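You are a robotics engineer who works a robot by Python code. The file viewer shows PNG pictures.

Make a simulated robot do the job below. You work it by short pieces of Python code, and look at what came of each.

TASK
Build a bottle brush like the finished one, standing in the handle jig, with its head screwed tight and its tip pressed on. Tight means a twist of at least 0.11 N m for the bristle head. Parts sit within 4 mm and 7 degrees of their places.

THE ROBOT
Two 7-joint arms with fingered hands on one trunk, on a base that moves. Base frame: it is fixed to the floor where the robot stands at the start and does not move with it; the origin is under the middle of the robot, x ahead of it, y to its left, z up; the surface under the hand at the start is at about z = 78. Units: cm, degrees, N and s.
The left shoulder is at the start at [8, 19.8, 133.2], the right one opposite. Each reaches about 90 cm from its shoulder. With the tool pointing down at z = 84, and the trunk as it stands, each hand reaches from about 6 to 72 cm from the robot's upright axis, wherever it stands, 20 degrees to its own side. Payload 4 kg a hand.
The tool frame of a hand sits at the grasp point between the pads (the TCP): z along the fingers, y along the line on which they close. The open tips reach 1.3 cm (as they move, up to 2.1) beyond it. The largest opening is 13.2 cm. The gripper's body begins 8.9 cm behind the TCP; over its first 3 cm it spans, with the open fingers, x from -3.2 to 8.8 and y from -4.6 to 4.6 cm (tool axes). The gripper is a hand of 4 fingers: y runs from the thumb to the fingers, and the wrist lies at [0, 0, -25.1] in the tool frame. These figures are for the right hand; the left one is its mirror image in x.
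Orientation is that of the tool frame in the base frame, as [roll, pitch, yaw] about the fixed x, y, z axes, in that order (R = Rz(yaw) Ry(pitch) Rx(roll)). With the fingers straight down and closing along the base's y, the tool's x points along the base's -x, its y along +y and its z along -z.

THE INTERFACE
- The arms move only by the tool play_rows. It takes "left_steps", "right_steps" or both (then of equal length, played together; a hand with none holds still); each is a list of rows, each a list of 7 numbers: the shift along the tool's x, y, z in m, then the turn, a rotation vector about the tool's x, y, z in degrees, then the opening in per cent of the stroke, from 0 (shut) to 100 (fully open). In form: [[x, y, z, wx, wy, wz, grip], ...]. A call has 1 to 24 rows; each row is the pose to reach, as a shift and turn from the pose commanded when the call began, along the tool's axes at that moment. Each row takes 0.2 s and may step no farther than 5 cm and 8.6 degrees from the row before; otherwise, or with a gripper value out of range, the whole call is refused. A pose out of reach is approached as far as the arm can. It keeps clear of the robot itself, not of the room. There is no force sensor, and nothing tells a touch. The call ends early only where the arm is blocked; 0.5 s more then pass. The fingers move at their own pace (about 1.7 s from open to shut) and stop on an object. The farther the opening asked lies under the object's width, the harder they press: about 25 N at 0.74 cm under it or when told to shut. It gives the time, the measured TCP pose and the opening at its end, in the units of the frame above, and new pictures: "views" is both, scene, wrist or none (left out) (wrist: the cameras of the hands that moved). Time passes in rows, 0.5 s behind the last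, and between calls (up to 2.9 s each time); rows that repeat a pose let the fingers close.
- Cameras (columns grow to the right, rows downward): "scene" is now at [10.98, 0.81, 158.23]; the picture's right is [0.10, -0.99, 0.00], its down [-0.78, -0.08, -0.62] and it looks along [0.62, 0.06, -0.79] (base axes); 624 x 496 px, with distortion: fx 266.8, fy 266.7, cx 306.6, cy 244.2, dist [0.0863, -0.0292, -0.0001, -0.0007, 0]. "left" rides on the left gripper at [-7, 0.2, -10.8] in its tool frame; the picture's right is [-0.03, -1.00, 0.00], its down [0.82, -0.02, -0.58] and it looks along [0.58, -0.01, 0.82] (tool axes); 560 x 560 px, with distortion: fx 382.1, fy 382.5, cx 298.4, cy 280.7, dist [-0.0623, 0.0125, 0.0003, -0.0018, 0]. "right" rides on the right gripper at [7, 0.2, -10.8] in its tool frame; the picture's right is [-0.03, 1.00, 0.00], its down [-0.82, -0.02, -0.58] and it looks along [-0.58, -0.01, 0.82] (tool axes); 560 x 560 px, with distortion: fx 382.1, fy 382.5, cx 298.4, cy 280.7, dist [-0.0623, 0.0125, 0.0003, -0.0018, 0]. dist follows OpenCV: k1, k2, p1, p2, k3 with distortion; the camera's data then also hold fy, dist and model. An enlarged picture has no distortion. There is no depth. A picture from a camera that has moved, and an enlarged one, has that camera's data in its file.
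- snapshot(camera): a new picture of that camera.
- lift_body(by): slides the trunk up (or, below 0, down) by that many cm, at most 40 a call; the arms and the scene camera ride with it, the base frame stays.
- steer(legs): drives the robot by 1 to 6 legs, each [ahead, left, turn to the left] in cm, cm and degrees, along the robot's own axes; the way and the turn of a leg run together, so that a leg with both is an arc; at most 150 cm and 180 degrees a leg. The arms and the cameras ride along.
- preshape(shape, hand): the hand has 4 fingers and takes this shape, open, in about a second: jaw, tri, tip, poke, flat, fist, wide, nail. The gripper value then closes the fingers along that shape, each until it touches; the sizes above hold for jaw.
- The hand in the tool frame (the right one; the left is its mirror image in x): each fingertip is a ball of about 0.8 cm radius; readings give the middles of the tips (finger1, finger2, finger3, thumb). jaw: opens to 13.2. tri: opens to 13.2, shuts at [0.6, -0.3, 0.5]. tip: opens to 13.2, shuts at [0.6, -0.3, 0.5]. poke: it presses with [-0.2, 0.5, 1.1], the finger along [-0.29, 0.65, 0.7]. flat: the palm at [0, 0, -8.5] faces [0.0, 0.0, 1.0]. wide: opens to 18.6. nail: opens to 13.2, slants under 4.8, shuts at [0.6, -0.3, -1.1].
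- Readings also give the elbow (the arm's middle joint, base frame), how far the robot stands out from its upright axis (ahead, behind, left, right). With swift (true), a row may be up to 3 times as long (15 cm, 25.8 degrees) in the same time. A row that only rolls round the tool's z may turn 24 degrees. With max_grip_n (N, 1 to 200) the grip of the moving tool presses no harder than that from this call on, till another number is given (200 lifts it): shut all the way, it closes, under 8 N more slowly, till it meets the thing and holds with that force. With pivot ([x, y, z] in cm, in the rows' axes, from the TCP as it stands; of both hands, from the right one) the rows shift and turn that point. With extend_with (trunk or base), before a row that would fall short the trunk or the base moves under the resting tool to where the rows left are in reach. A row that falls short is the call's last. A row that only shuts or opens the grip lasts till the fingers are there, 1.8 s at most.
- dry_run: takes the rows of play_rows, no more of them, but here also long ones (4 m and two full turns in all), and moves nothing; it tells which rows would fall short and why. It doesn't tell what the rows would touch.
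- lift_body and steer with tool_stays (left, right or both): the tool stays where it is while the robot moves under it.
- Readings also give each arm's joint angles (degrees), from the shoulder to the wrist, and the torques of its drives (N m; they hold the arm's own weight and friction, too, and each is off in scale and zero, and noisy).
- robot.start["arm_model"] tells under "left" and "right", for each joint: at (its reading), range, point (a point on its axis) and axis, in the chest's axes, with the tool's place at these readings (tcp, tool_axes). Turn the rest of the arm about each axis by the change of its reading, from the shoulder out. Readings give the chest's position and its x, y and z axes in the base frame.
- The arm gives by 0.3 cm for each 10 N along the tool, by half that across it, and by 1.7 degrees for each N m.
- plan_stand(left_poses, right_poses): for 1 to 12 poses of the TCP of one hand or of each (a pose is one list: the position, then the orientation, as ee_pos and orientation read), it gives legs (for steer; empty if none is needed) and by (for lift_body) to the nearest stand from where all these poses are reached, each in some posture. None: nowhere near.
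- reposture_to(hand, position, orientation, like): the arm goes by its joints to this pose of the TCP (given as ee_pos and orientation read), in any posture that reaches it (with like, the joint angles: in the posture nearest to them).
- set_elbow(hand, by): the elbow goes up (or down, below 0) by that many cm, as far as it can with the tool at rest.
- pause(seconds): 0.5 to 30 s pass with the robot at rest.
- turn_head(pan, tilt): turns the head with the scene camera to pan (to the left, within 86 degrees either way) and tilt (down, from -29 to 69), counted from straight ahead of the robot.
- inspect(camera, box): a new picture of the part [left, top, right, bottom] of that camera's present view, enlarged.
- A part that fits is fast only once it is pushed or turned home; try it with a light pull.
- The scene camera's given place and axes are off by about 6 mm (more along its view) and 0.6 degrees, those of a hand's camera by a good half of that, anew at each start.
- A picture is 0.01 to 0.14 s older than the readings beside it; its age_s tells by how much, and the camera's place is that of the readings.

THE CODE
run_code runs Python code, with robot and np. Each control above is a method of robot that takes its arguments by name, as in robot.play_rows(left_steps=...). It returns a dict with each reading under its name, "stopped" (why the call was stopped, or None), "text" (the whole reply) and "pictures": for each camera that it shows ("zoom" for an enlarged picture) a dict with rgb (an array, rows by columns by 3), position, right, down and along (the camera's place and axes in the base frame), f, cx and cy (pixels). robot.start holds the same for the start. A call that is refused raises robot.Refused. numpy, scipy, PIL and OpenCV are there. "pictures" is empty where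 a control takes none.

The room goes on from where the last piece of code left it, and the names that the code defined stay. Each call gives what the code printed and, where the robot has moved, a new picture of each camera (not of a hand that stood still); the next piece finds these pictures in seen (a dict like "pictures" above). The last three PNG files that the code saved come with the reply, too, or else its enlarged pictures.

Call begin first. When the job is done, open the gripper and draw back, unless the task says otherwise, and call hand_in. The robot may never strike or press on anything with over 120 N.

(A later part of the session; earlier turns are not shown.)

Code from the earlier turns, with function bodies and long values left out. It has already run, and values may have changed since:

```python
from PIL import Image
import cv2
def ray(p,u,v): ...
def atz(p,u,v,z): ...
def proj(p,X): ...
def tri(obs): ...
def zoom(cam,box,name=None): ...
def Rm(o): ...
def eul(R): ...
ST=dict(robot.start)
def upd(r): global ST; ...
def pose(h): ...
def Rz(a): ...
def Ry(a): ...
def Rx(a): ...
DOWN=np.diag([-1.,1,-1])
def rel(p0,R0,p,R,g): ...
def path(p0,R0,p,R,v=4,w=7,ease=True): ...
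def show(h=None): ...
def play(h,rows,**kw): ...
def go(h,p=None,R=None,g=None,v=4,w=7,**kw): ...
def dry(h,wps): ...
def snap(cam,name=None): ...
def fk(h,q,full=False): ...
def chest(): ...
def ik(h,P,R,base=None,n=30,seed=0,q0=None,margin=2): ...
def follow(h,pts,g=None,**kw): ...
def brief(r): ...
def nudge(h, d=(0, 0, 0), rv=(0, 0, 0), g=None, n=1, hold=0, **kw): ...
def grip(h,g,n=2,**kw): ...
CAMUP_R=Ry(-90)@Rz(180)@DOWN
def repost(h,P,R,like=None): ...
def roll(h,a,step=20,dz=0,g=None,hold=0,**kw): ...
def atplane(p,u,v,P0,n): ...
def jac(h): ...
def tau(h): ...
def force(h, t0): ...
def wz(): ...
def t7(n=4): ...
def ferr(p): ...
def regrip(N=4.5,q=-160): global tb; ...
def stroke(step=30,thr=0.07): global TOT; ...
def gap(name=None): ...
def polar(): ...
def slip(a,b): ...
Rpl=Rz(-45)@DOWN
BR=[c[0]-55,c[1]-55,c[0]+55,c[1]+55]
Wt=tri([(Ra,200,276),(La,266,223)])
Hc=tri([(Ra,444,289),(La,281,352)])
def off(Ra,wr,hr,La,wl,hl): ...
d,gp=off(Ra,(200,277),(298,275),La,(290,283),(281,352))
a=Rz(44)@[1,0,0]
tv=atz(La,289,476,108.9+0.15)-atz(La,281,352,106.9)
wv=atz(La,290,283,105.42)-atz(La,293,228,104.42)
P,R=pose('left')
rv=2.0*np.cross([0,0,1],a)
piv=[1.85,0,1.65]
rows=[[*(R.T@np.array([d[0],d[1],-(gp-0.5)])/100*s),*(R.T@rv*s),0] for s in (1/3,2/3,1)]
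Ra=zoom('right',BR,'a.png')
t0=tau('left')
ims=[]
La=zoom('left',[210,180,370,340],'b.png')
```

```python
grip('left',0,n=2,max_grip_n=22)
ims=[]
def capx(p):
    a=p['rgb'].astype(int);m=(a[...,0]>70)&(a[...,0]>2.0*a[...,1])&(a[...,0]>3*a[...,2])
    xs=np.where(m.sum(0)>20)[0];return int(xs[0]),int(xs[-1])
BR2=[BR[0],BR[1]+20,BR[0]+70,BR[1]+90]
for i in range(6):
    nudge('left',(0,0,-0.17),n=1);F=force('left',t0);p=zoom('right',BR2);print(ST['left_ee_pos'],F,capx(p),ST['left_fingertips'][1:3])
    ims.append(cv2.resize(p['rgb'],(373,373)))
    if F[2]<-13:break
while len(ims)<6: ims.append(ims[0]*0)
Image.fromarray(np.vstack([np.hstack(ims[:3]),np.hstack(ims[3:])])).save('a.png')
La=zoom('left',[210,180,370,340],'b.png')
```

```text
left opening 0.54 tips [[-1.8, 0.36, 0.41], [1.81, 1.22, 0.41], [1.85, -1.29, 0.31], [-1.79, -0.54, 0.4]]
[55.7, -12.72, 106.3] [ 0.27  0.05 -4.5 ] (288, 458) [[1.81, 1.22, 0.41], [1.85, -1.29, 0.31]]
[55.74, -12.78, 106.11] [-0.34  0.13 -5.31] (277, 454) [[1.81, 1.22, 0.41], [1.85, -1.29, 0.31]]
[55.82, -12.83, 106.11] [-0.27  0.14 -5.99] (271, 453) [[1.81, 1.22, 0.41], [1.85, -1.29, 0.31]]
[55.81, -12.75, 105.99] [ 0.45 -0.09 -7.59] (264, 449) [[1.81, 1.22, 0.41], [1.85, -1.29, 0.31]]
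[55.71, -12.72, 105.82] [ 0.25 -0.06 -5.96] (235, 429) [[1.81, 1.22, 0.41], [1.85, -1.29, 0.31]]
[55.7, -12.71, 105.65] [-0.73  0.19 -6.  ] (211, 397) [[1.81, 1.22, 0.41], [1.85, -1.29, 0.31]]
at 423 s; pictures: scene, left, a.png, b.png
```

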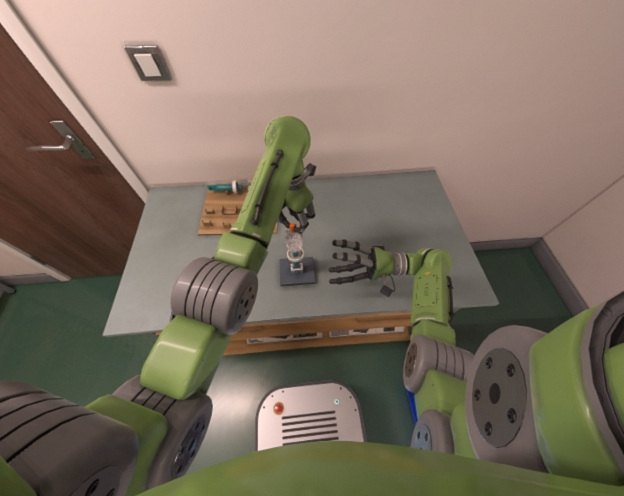

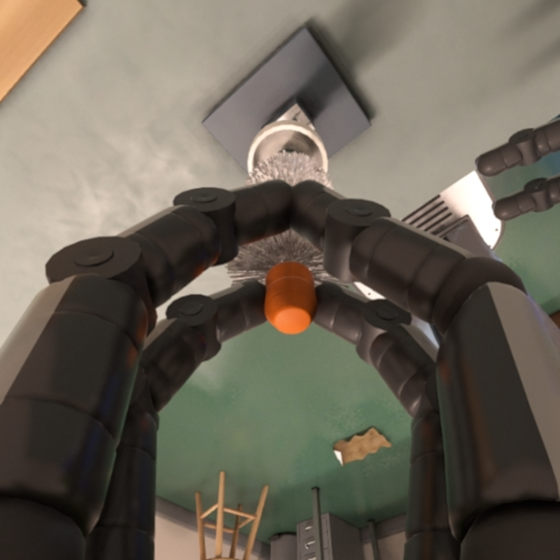

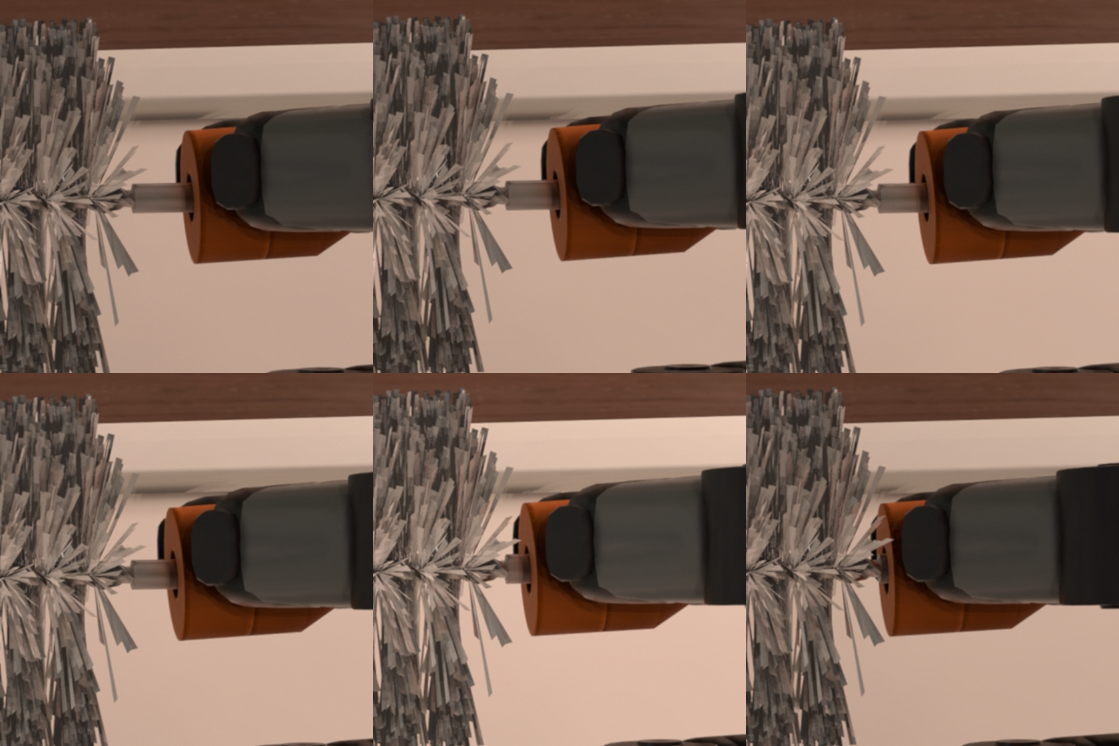

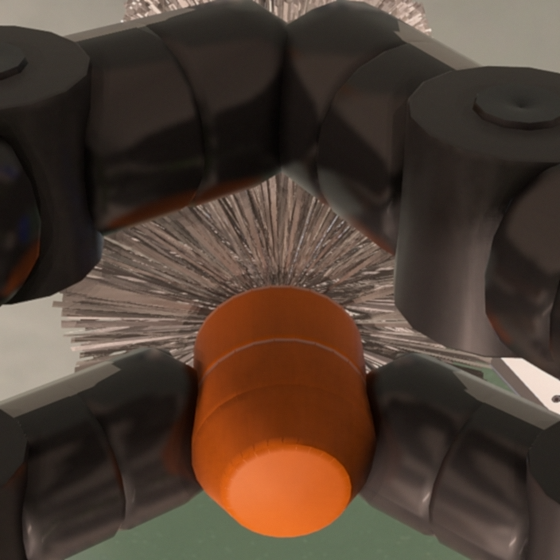

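```python
ims=[]
for i in range(6):
    nudge('left',(0,0,-0.15),n=1);F=force('left',t0);p=zoom('right',BR2);print(ST['left_ee_pos'],F,capx(p),ST['left_fingertips'][1:3])
    ims.append(cv2.resize(p['rgb'],(373,373)))
    if F[2]<-13:break
while len(ims)<6: ims.append(ims[0]*0)
Image.fromarray(np.vstack([np.hstack(ims[:3]),np.hstack(ims[3:])])).save('a.png')
La=zoom('left',[210,180,370,340],'b.png')
```

```text
[55.75, -12.73, 105.6] [ 0.34 -0.08 -8.17] (210, 392) [[1.81, 1.22, 0.41], [1.85, -1.29, 0.31]]
[55.72, -12.8, 105.49] [-0.8   0.02 -9.02] (207, 386) [[1.81, 1.22, 0.41], [1.85, -1.29, 0.31]]
[55.84, -12.75, 105.53] [ -0.98  -0.1  -10.48] (211, 385) [[1.78, 1.2, 0.32], [1.83, -1.44, 0.31]]
[55.8, -12.8, 105.25] [  0.52  -0.74 -11.52] (220, 401) [[1.78, 1.2, 0.32], [1.85, -1.39, 0.26]]
[55.67, -12.8, 104.95] [ 0.79  0.35 -6.88] (225, 385) [[1.75, 0.52, 0.11], [1.8, -0.58, 0.06]]
[55.69, -12.75, 105.07] [  1.72  -0.91 -13.82] (223, 459) [[1.78, 0.44, 0.38], [1.74, -0.7, 0.51]]
at 427 s; pictures: scene, left, a.png, b.png
```

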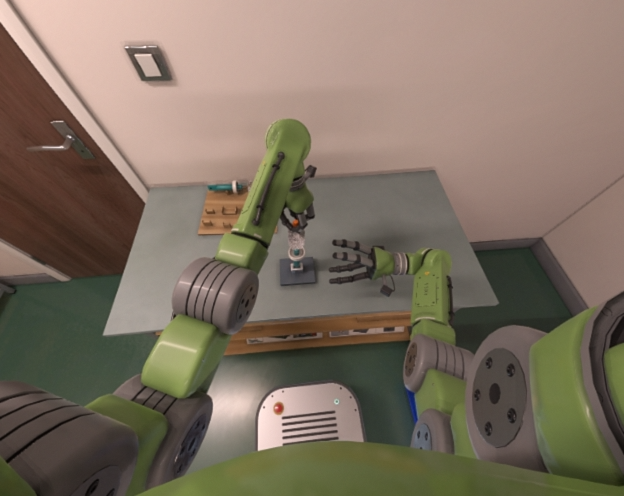

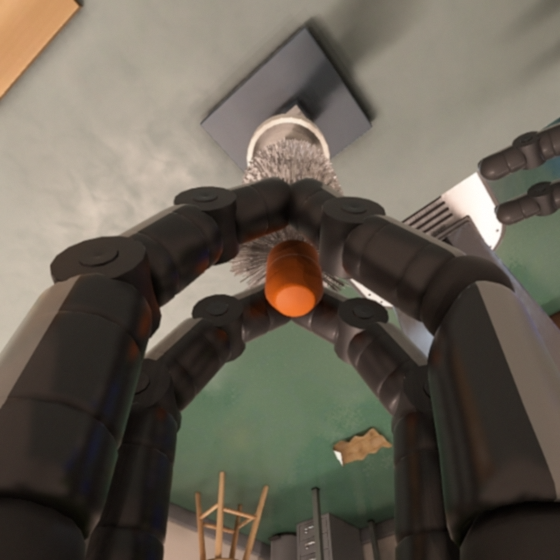

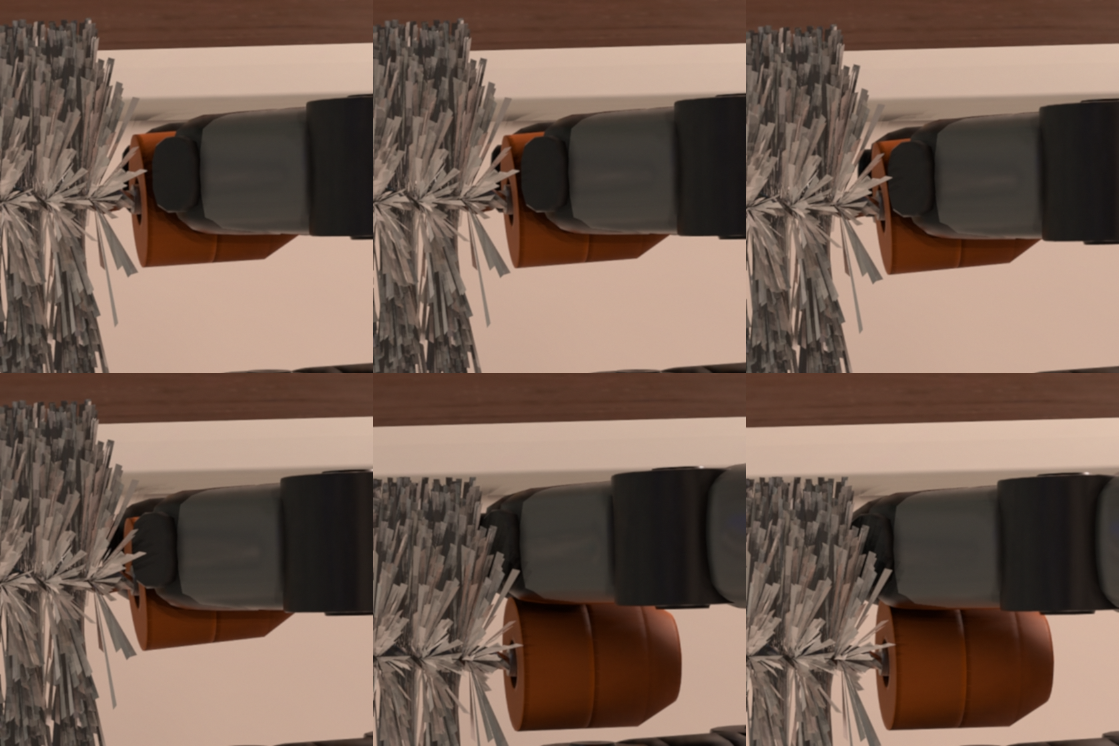

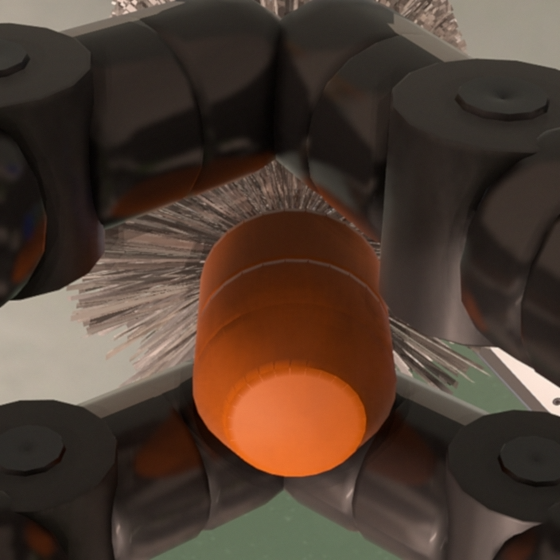

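```python
P,R=pose('left')
nudge('left',R[:,0]*0.2+[0,0,0.75],n=3);print(force('left',t0))
grip('left',35,n=2,max_grip_n=8)
nudge('left',(0,0,4),n=4)
Ra=zoom('right',[BR[0]-20,BR[1],BR[2]-20,BR[3]],'a.png')
La=zoom('left',[210,130,370,290],'b.png')
snap('right','c.png');
```

```text
[-0.85  0.46  0.98]
left opening 4.62 tips [[-1.79, 3.03, 0.51], [1.86, 3.07, 0.5], [1.88, -3.12, 0.42], [-1.8, -3.08, 0.5]]
at 430 s; pictures: scene, left, a.png, b.png, c.png
```

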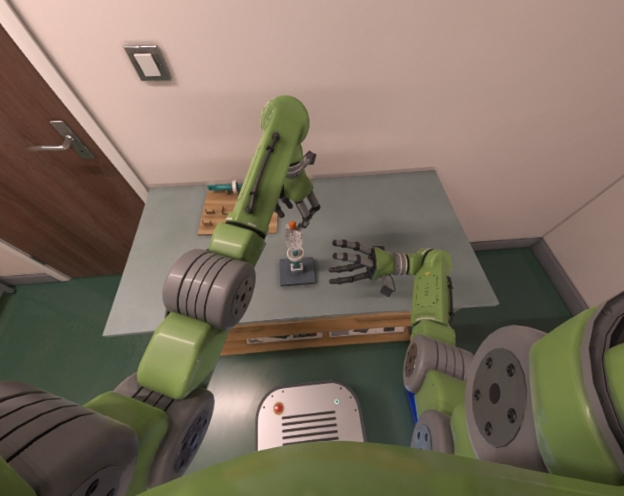

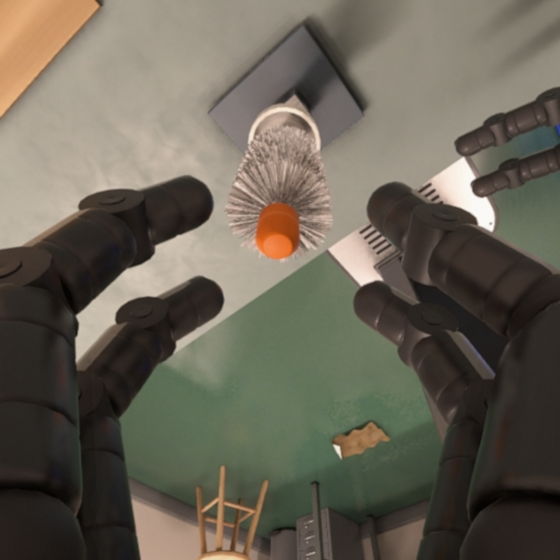

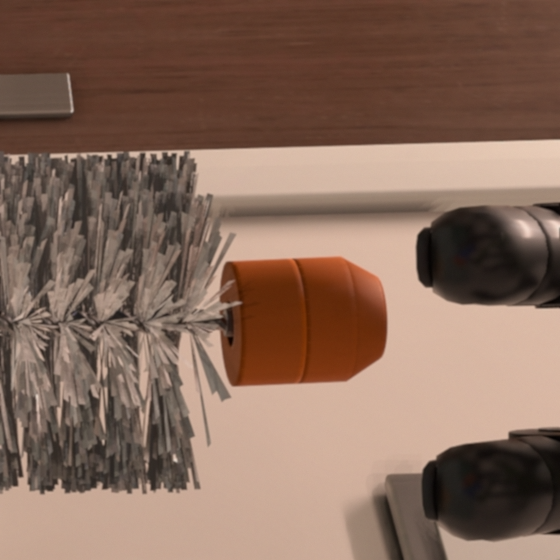

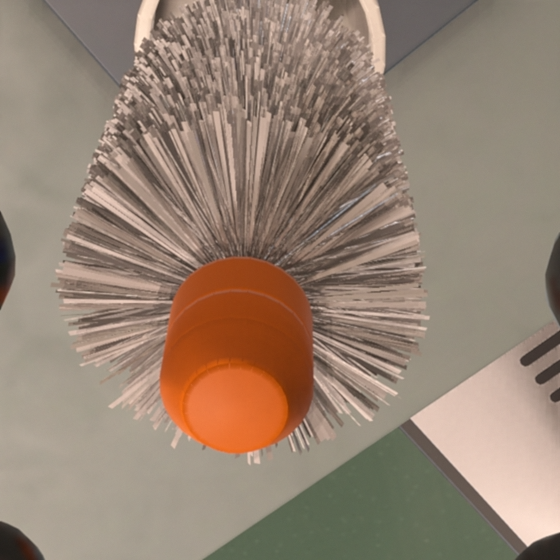

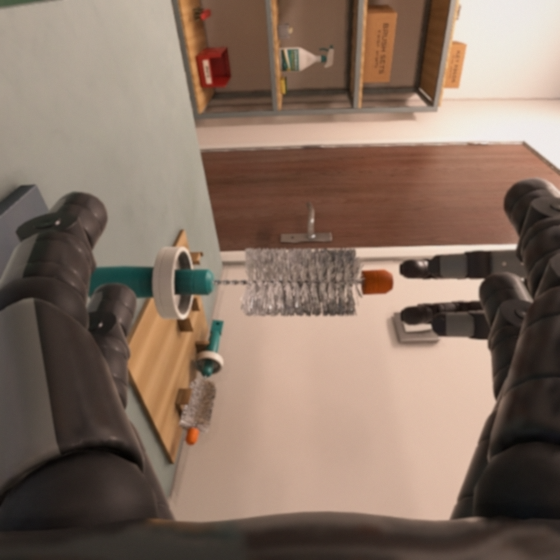

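```python
Rf=zoom('right',[190,180,410,400],'a.png')
top=tri([(Ra,383,319),(La,235,406)]);print('cap top',top)
a=Rz(44)@[1,0,0]
cb=atplane(Ra,231,323,top[0],a);ct=atplane(Ra,383,319,top[0],a);print(cb,ct)
grip('left',0,n=2,max_grip_n=20)
Lp=zoom('left',[210,180,370,340],'b.png');Rp=zoom('right',BR,'c.png');show('left')
```

```text
cap top (array([ 55.68, -11.59, 106.78]), [0.05516937058434025, 0.055169370584353804])
[ 55.65 -11.57 104.63] [ 55.64 -11.56 106.81]
left opening 0.01 tips [[-1.78, 0.41, 0.51], [1.84, 0.48, 0.46], [1.82, -0.51, 0.49], [-1.78, -0.55, 0.51]]
left pos [55.65, -12.6, 109.09] ori [-178.0, -0.1, 135.1] open 0.01 q [-23.7, 13.0, 81.3, 14.7, 56.9, -141.3, 128.1] elb [29.58, 1.99, 127.66]
at 433 s; pictures: scene, left, a.png, b.png, c.png
```

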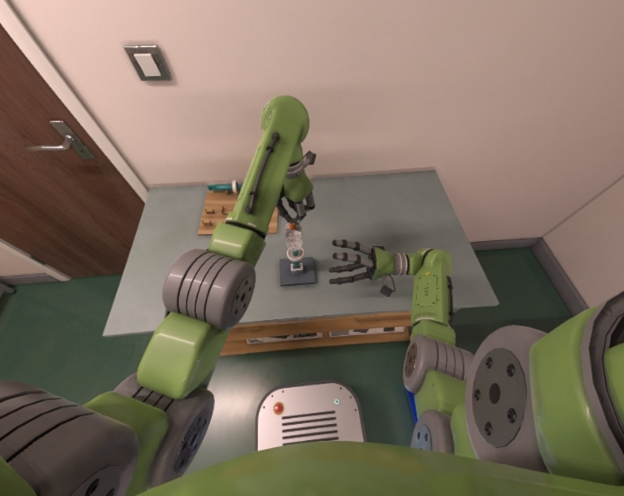

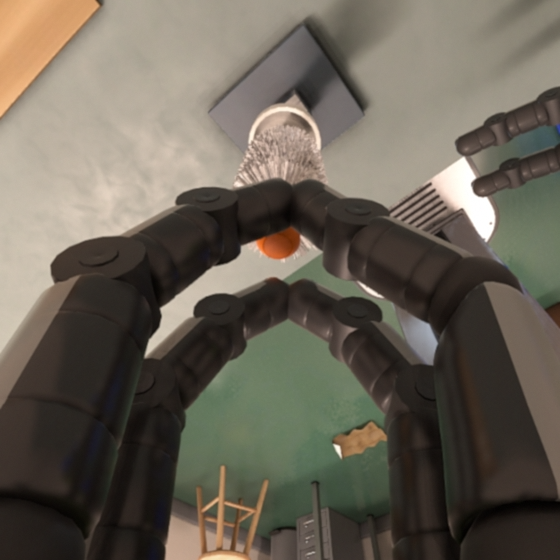

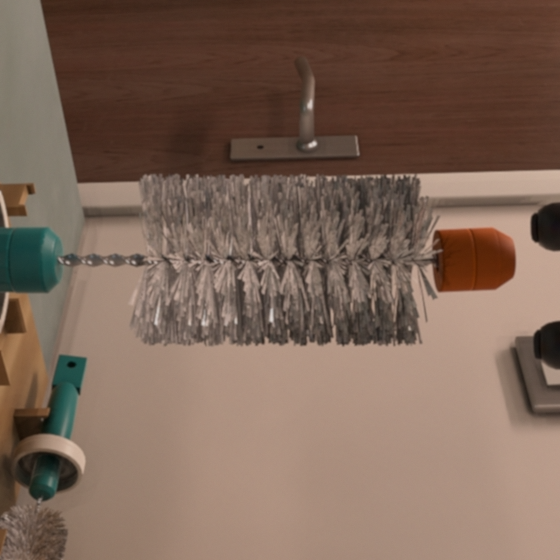

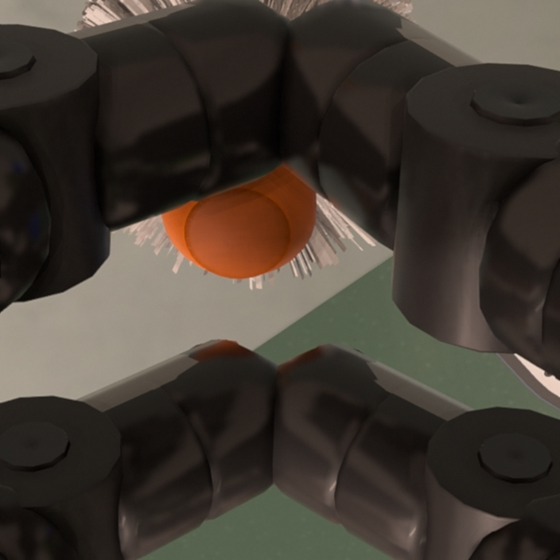

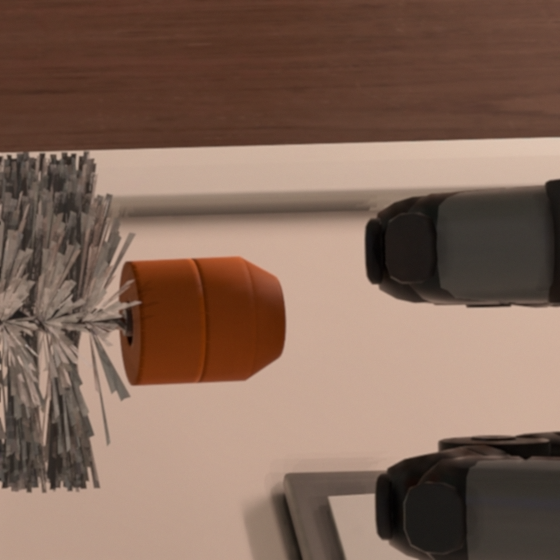

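```python
f0=atplane(Rf,60,260,[55.2,-11.5,0],a);c0=atplane(Rf,438,260,top[0],a);print('ferrule top to tip base',np.linalg.norm(c0-f0),f0,c0)
grip('left',26,n=2,max_grip_n=7)
go('left',[56.44,-12.96,108.6],Rpl,v=1)
P,_=pose('left')
nudge('left',(56.44-P[0],-12.96-P[1],105.95-P[2]),n=4);show('left')
Lp=zoom('left',[210,210,370,370],'a.png');Rp=zoom('right',BR,'b.png')
```

```text
ferrule top to tip base 10.85376045411123 [ 55.29 -11.59  93.79] [ 55.64 -11.55 104.64]
left opening 3.34 tips [[-1.8, 2.52, 0.42], [1.73, 2.55, 0.49], [1.77, -2.55, 0.57], [-1.83, -2.45, 0.44]]
left at [ 56.4  -12.98 108.74] err [-0.04 -0.02  0.14] rot err [-0.21  0.21 -0.4 ] q [-24.6, 14.7, 78.3, 16.0, 54.0, -139.8, 126.8]
left pos [56.34, -12.88, 105.82] ori [-179.7, 0.0, 134.6] open 3.35 q [-24.4, 12.7, 74.9, 19.9, 52.0, -137.0, 124.6] elb [29.74, 1.56, 125.33]
at 436 s; pictures: scene, left, a.png, b.png
```

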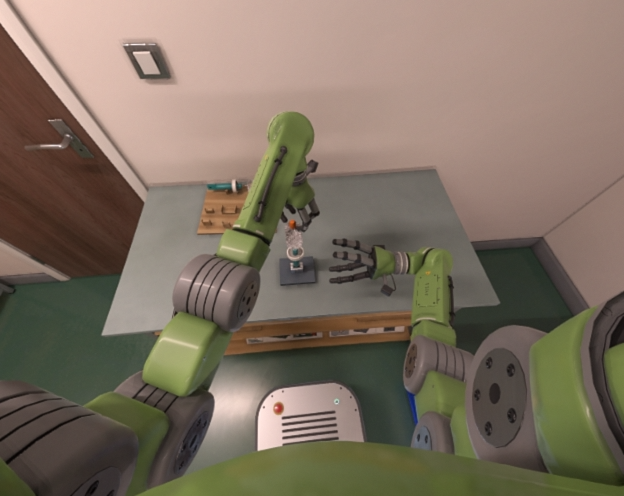

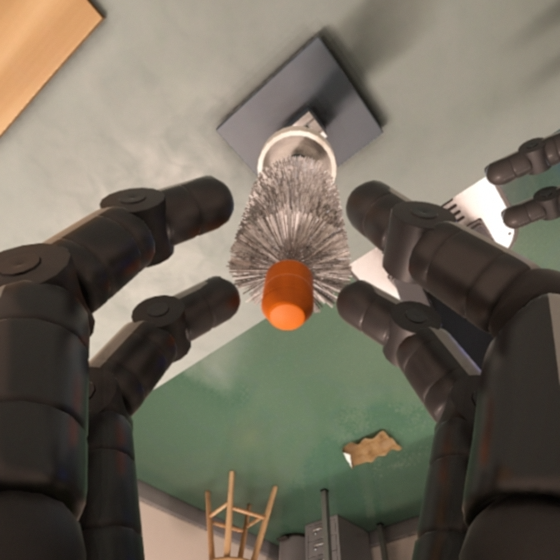

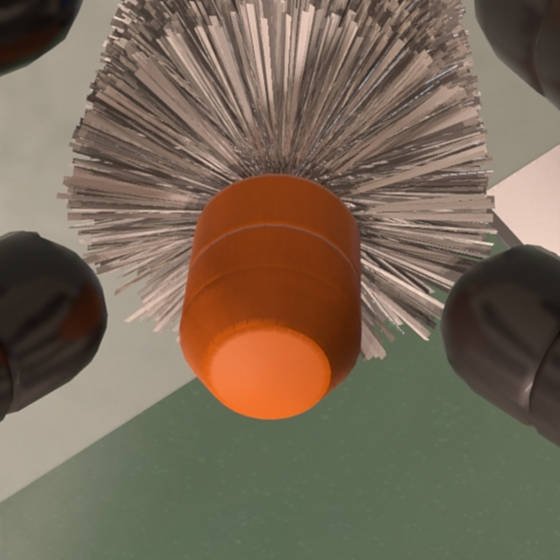

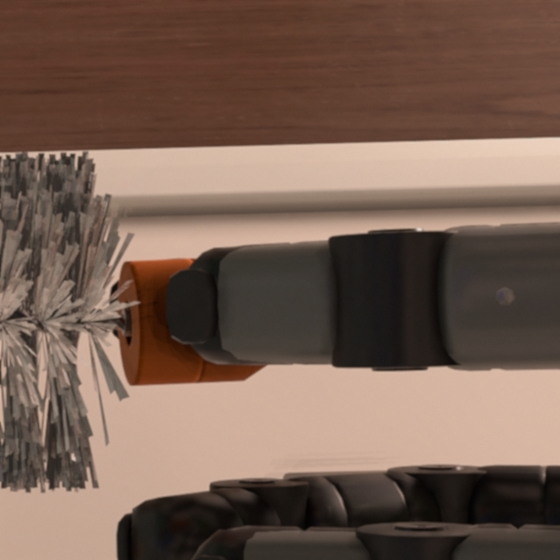

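```python
nudge('left',(0.16,-0.16,-0.1),n=1)
t0=tau('left')
grip('left',0,n=3,max_grip_n=7)
nudge('left',(-0.8,0.18,0),n=4);print(force('left',t0))
BW=[90,215,410,345]
p1=zoom('right',BW)
nudge('left',(0,0,0.45),n=2);print(force('left',t0))
p2=zoom('right',BW)
nudge('left',(0,0,-0.5),n=3);print(force('left',t0))
p3=zoom('right',BW)
print(p1['rgb'].shape)
Image.fromarray(np.vstack([p[ 'rgb'] for p in (p1,p2,p3)])).save('a.png')
Rp=zoom('right',BR,'b.png')
```

```text
left opening 0.36 tips [[-1.85, 0.61, 0.52], [1.79, 1.31, 0.5], [1.81, -1.63, 0.47], [-1.86, -0.54, 0.51]]
[-0.55  0.24 -0.81]
[-0.17  0.1   0.24]
[-0.9   0.28 -0.43]
(560, 560, 3)
at 442 s; pictures: scene, left, a.png, b.png
```

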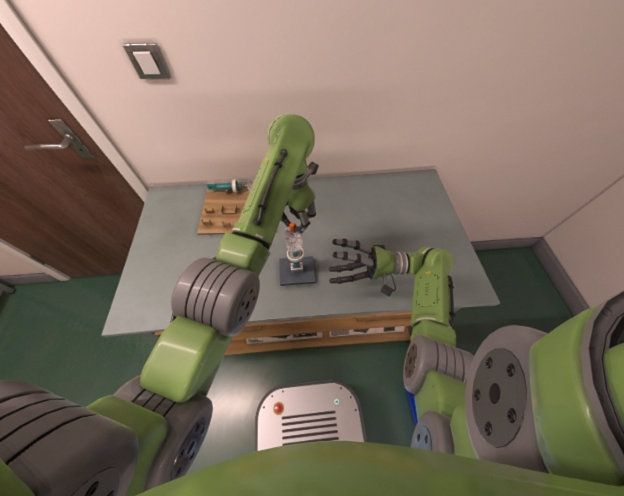

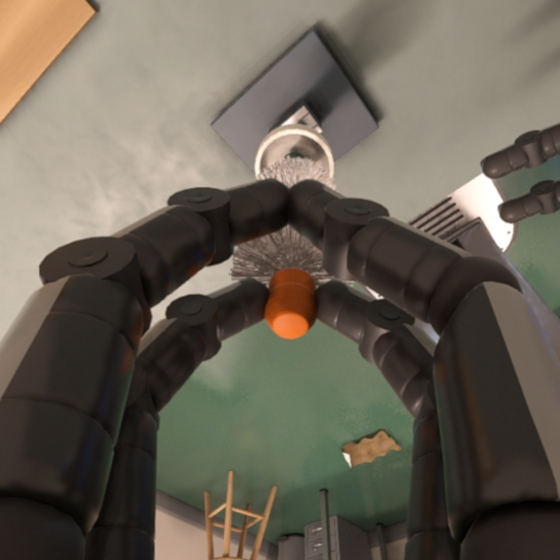

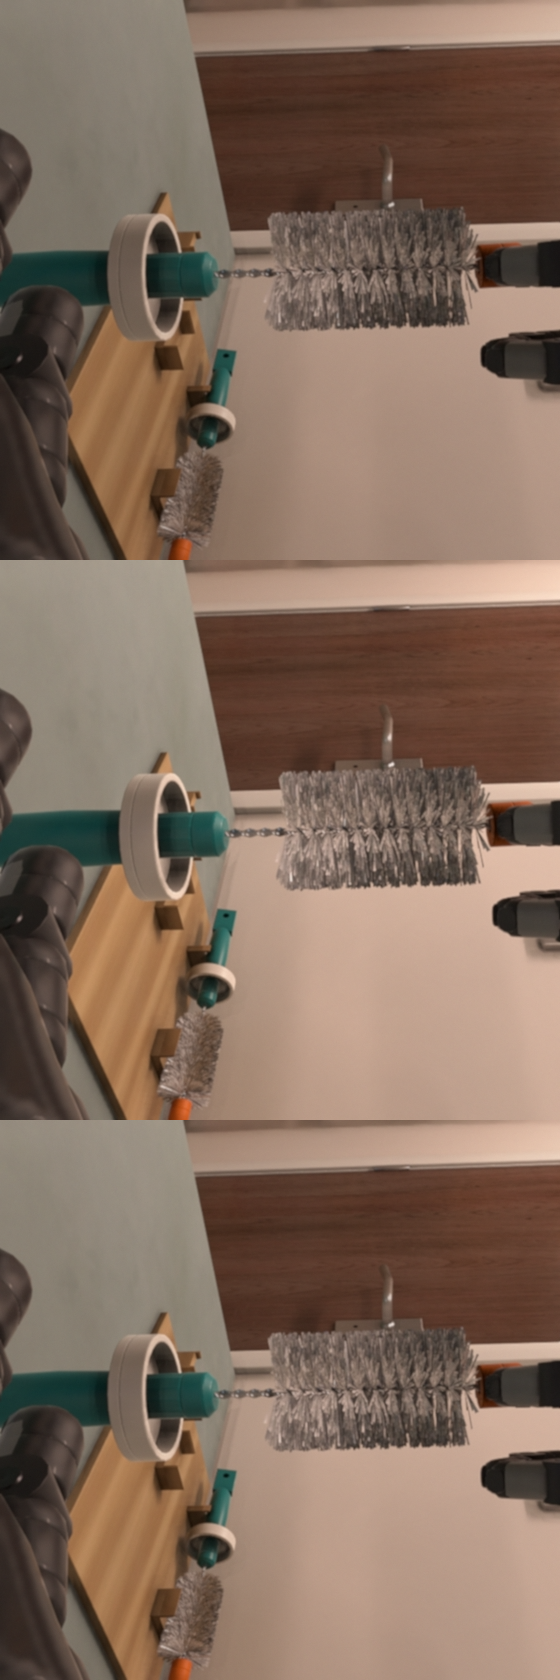

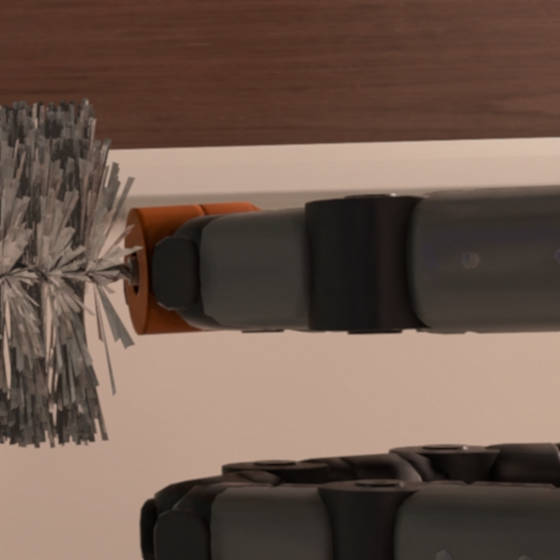

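```python
grip('left',28,n=2)
nudge('left',(0,0,3.2),n=4)
R0_=zoom('right',BR,'a.png')
grip('left',0,n=2,max_grip_n=15)
t0=tau('left')
Rp=zoom('right',BR,'b.png');show('left')
Lp=zoom('left',[210,180,370,340],'c.png')
```

```text
left opening 3.51 tips [[-1.8, 2.58, 0.48], [1.87, 2.54, 0.5], [1.86, -2.65, 0.51], [-1.77, -2.56, 0.58]]
left opening 0.0 tips [[-1.86, 0.6, 0.63], [1.75, 0.4, 0.48], [1.86, -0.66, 0.48], [-1.87, -0.52, 0.52]]
left pos [55.7, -13.03, 108.89] ori [-179.8, 0.1, 134.5] open 0.0 q [-24.8, 12.8, 81.2, 15.6, 54.9, -141.1, 128.0] elb [29.38, 1.57, 127.14]
at 446 s; pictures: scene, left, a.png, b.png, c.png
```

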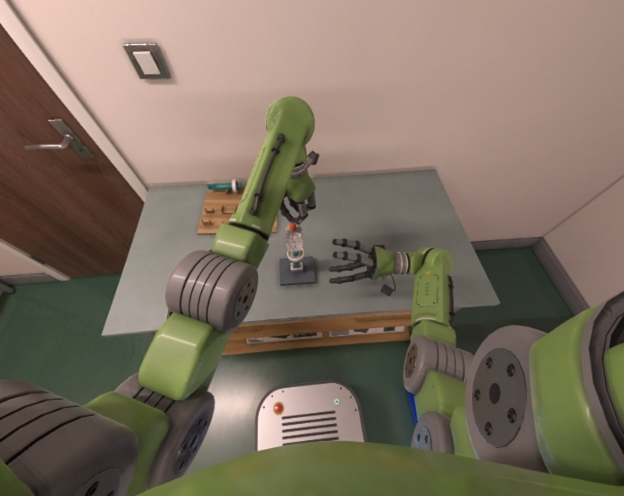

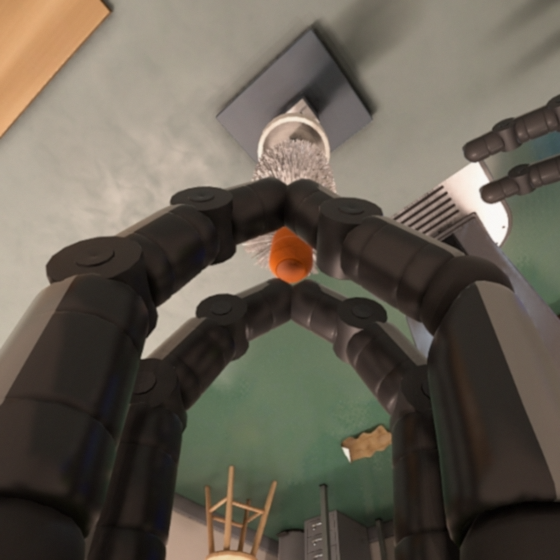

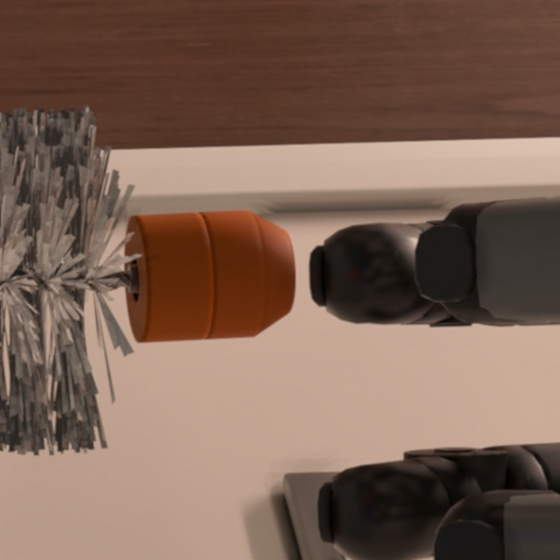

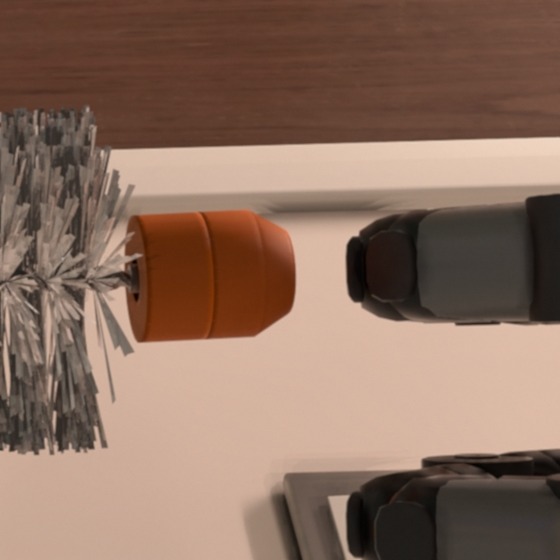

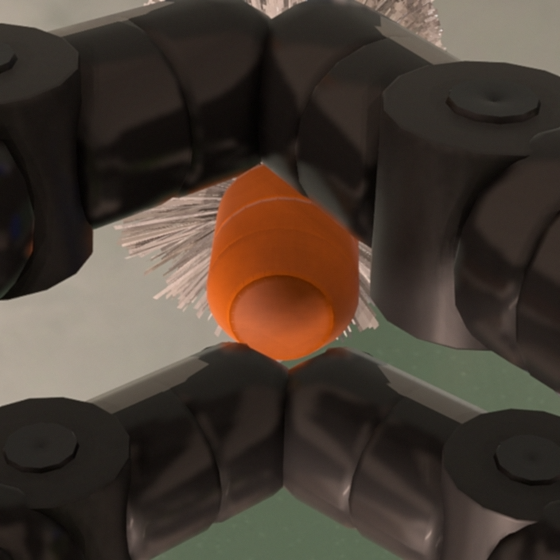

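```python
nudge('left',(0.05,-0.05,-0.6),n=2)
t0=tau('left');ims=[]
for i in range(9):
    nudge('left',(0,0,-0.15),n=1);F=force('left',t0);p=zoom('right',BR2);print(ST['left_ee_pos'],F,capx(p),ST['left_fingertips'][1:3])
    ims.append(cv2.resize(p['rgb'],(373,373)))
    if F[2]<-16 or np.hypot(F[0],F[1])>4:break
while len(ims)<9: ims.append(ims[0]*0)
Image.fromarray(np.vstack([np.hstack(ims[:3]),np.hstack(ims[3:6]),np.hstack(ims[6:])])).save('a.png')
```

```text
[55.74, -13.05, 108.16] [ 0.95 -0.22 -0.61] (221, 466) [[1.75, 0.4, 0.48], [1.75, -0.63, 0.48]]
[55.87, -13.08, 108.03] [ 1.58 -0.23 -1.47] (220, 466) [[1.75, 0.4, 0.48], [1.75, -0.63, 0.48]]
[55.78, -13.02, 107.97] [-0.09  0.17 -0.76] (221, 462) [[1.75, 0.4, 0.48], [1.75, -0.63, 0.48]]
[55.68, -12.92, 107.88] [-0.6   0.1  -1.37] (221, 459) [[1.75, 0.4, 0.48], [1.75, -0.63, 0.48]]
[55.82, -13.1, 107.83] [ 0.03 -0.38 -4.97] (221, 463) [[1.75, 0.4, 0.48], [1.75, -0.63, 0.48]]
[55.85, -13.11, 107.82] [ 1.69 -0.62 -7.54] (221, 458) [[1.75, 0.4, 0.48], [1.75, -0.63, 0.48]]
[55.84, -13.11, 107.82] [ 1.27 -0.84 -8.75] (221, 458) [[1.75, 0.4, 0.48], [1.75, -0.63, 0.48]]
[55.87, -13.12, 107.79] [  1.4   -0.74 -12.08] (216, 454) [[1.75, 0.4, 0.48], [1.82, -0.57, 0.46]]
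[55.79, -13.03, 107.77] [  2.03  -1.22 -14.43] (217, 453) [[1.75, 0.4, 0.48], [1.82, -0.57, 0.46]]
at 451 s; pictures: scene, left, a.png
```

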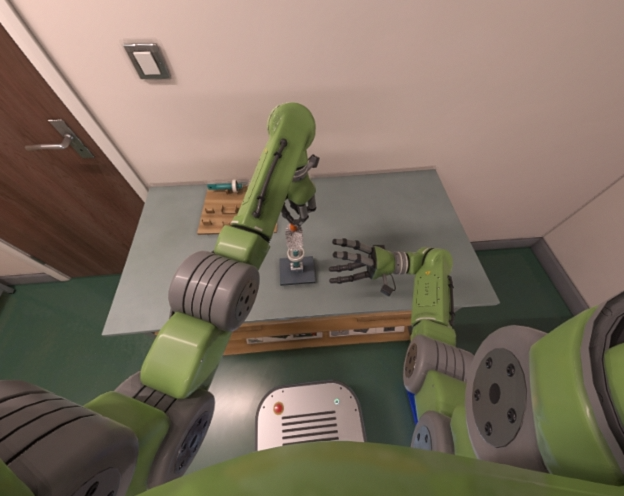

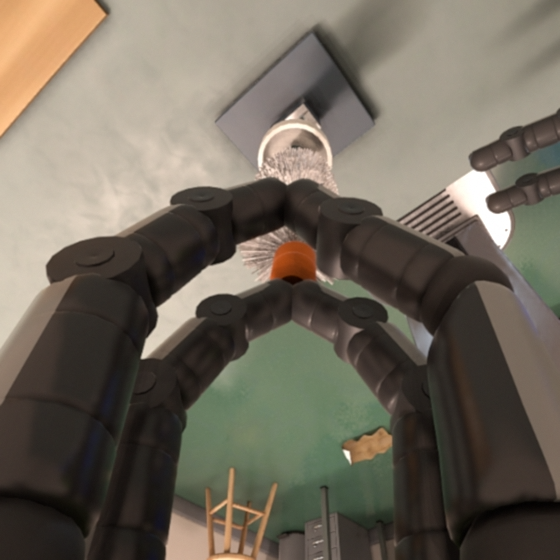

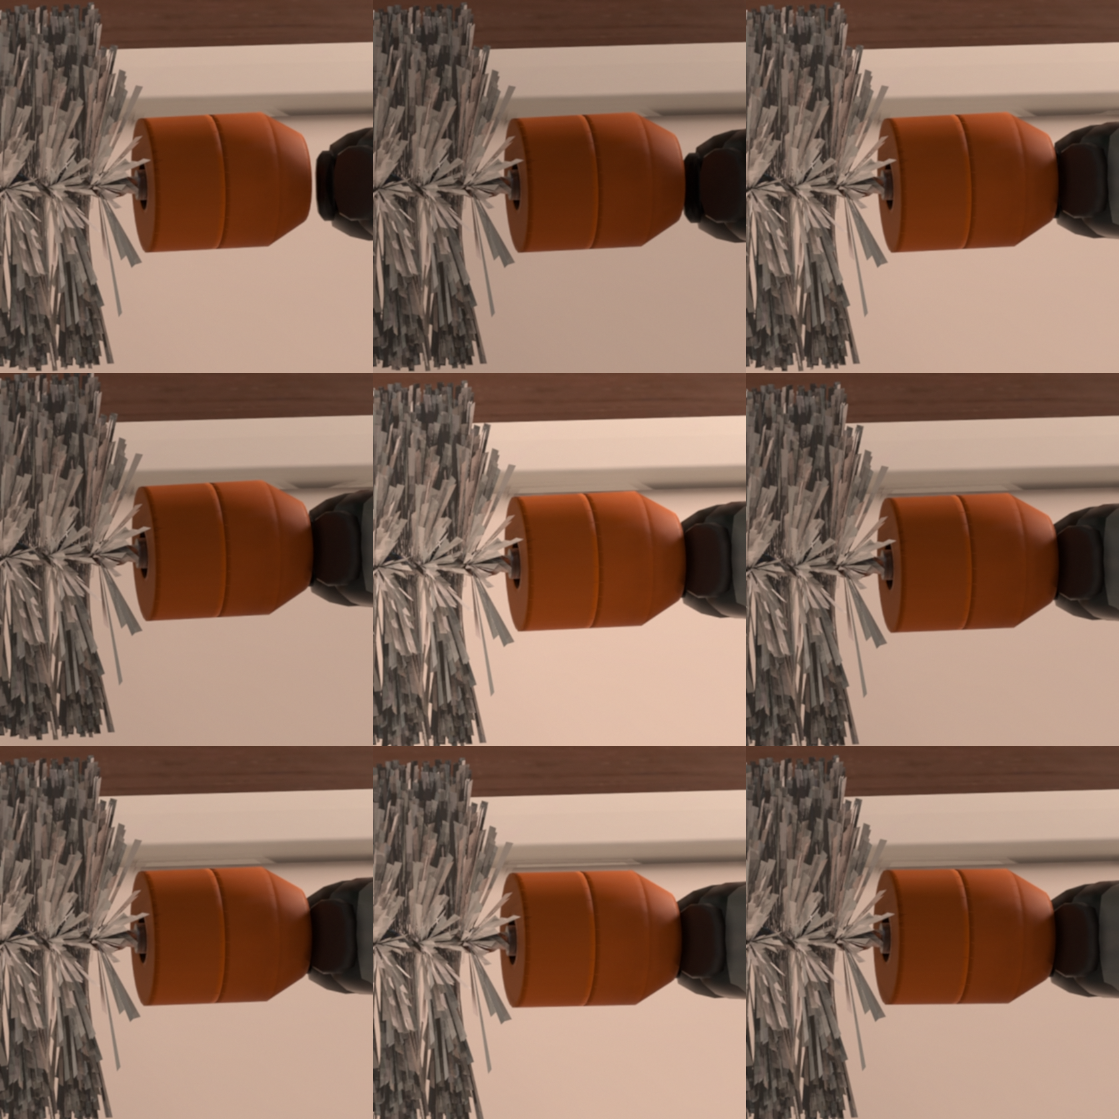

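```python
ims=[]
for i in range(6):
    nudge('left',(0,0,-0.15),n=1);F=force('left',t0);p=zoom('right',BR2);print(ST['left_ee_pos'],F,capx(p),ST['left_fingertips'][1:3])
    ims.append(cv2.resize(p['rgb'],(373,373)))
    if F[2]<-23 or np.hypot(F[0],F[1])>5:break
while len(ims)<6: ims.append(ims[0]*0)
Image.fromarray(np.vstack([np.hstack(ims[:3]),np.hstack(ims[3:6])])).save('a.png')
```

```text
[55.78, -13.03, 107.76] [  1.87  -1.33 -16.24] (215, 451) [[1.75, 0.4, 0.48], [1.82, -0.57, 0.46]]
[55.77, -13.0, 107.74] [  1.09  -1.08 -17.77] (214, 448) [[1.8, 0.27, 0.37], [1.84, -0.73, 0.49]]
[55.79, -13.01, 107.73] [  2.22  -1.6  -20.1 ] (214, 450) [[1.8, 0.27, 0.37], [1.84, -0.73, 0.49]]
[55.78, -13.13, 107.68] [  1.51  -1.53 -23.  ] (210, 443) [[1.76, 0.42, 0.45], [1.84, -0.73, 0.49]]
[55.79, -13.14, 107.67] [  2.91  -2.17 -25.94] (210, 439) [[1.76, 0.42, 0.45], [1.84, -0.73, 0.49]]
at 453 s; pictures: scene, a.png
```

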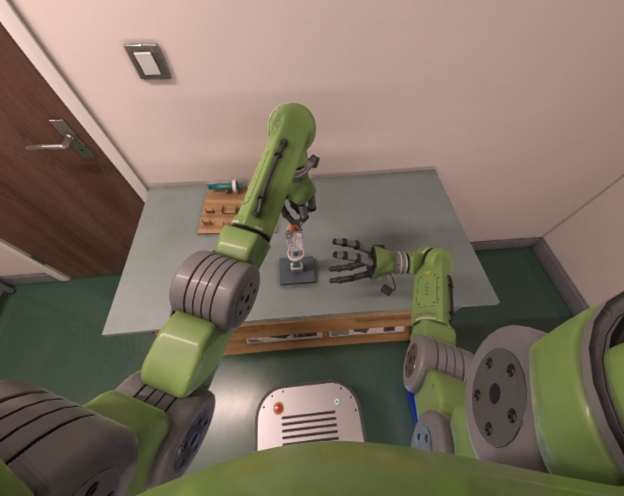

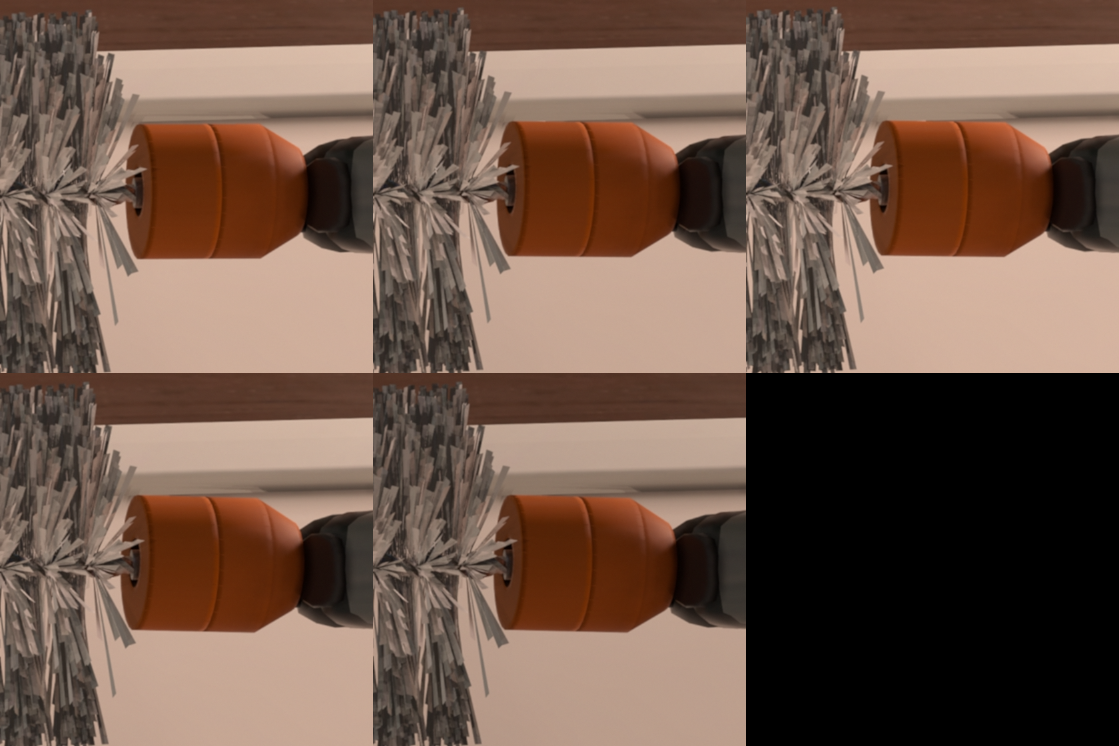

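```python
nudge('left',(0,0,1.6),n=6)
nudge('left',(0,0,3.5),n=3)
grip('left',70,n=2)
Ra=zoom('right',BR,'a.png')
La=zoom('left',[200,90,380,270],'b.png')
Rf=zoom('right',[90,120,410,440],'c.png')
```

```text
left opening 8.93 tips [[-1.77, 5.44, 0.61], [1.79, 5.45, 0.54], [1.76, -5.38, 0.43], [-1.74, -5.39, 0.44]]
at 457 s; pictures: scene, left, a.png, b.png, c.png
```

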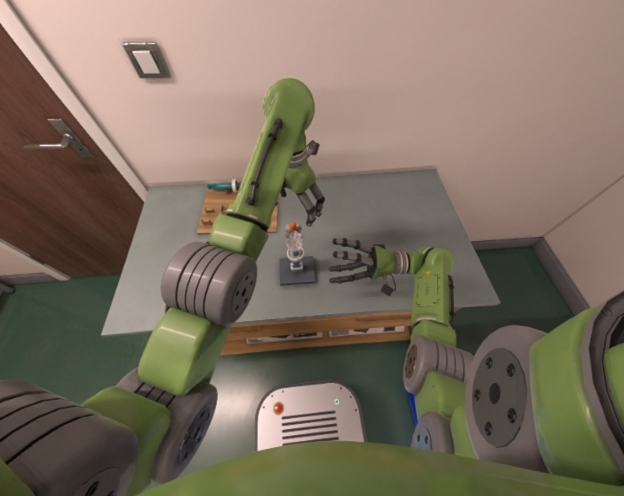

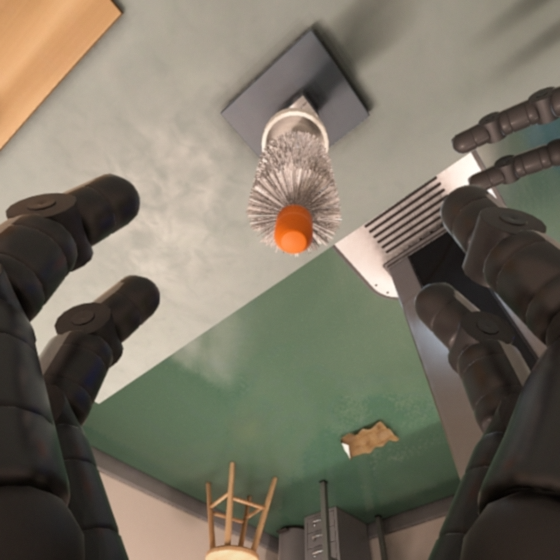

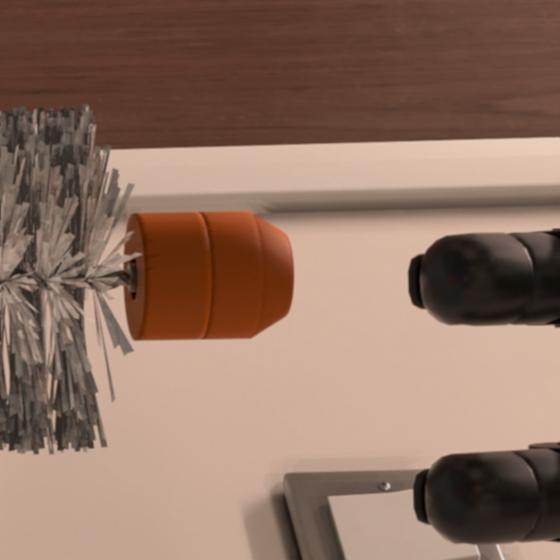

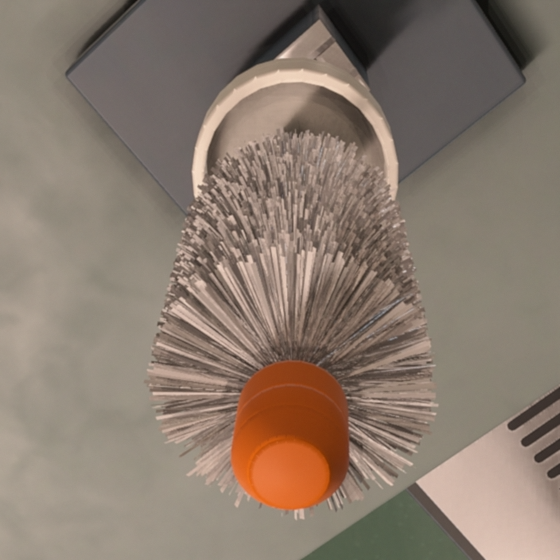

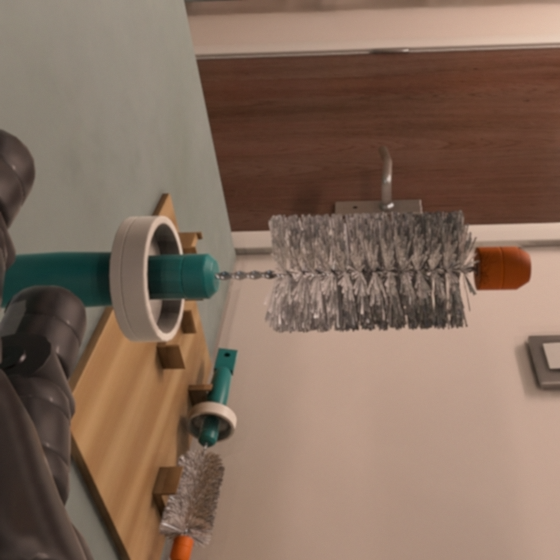

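```python
print('tip top',tri([(Ra,290,274),(La,290,472)]))
go('left',[58,12,113],Rz(-45)@Ry(-15)@DOWN,g=100,v=3)
go('right',[44,-29,97],Rz(68)@CAMUP_R@Rz(-90),v=2)
go('right',[44,-31,97],Rz(60)@Ry(-8)@CAMUP_R,v=2,w=7)
upd(robot.pause(seconds=2))
Rf=zoom('right',[130,20,490,380],'a.png')
Sf=zoom('scene',[190,165,350,295],'b.png');show()
```

```text
tip top (array([ 54.67, -11.56, 106.65]), [0.16812441052960272, 0.1681244105296224])
left at [ 57.83  12.   113.05] err [-0.17  0.    0.05] rot err [-0.14 -0.14  0.3 ] q [11.1, -10.4, 96.0, 36.4, 71.3, -146.0, 102.4]
right at [ 44.06 -29.03  96.72] err [ 0.06 -0.03 -0.28] rot err [ 0.09 -0.04 -0.1 ] q [39.5, -16.1, 50.8, 35.2, 138.0, -142.0, -56.0]
right at [ 43.87 -31.    97.09] err [-0.13  0.    0.09] rot err [ 0.29 -0.29 -0.31] q [43.6, -16.8, 62.3, 11.0, 141.6, -139.9, 21.1]
left pos [57.82, 11.96, 113.06] ori [180.0, 15.1, 135.3] open 13.23 q [11.1, -10.4, 96.0, 36.3, 71.3, -146.0, 102.4] elb [25.19, 12.88, 124.43]
right pos [43.85, -30.98, 97.1] ori [1.4, -81.6, -121.8] open 13.17 q [43.6, -16.8, 62.3, 11.0, 141.6, -140.0, 21.0] elb [15.36, -35.35, 113.45]
at 467 s; pictures: scene, right, left, a.png, b.png
```

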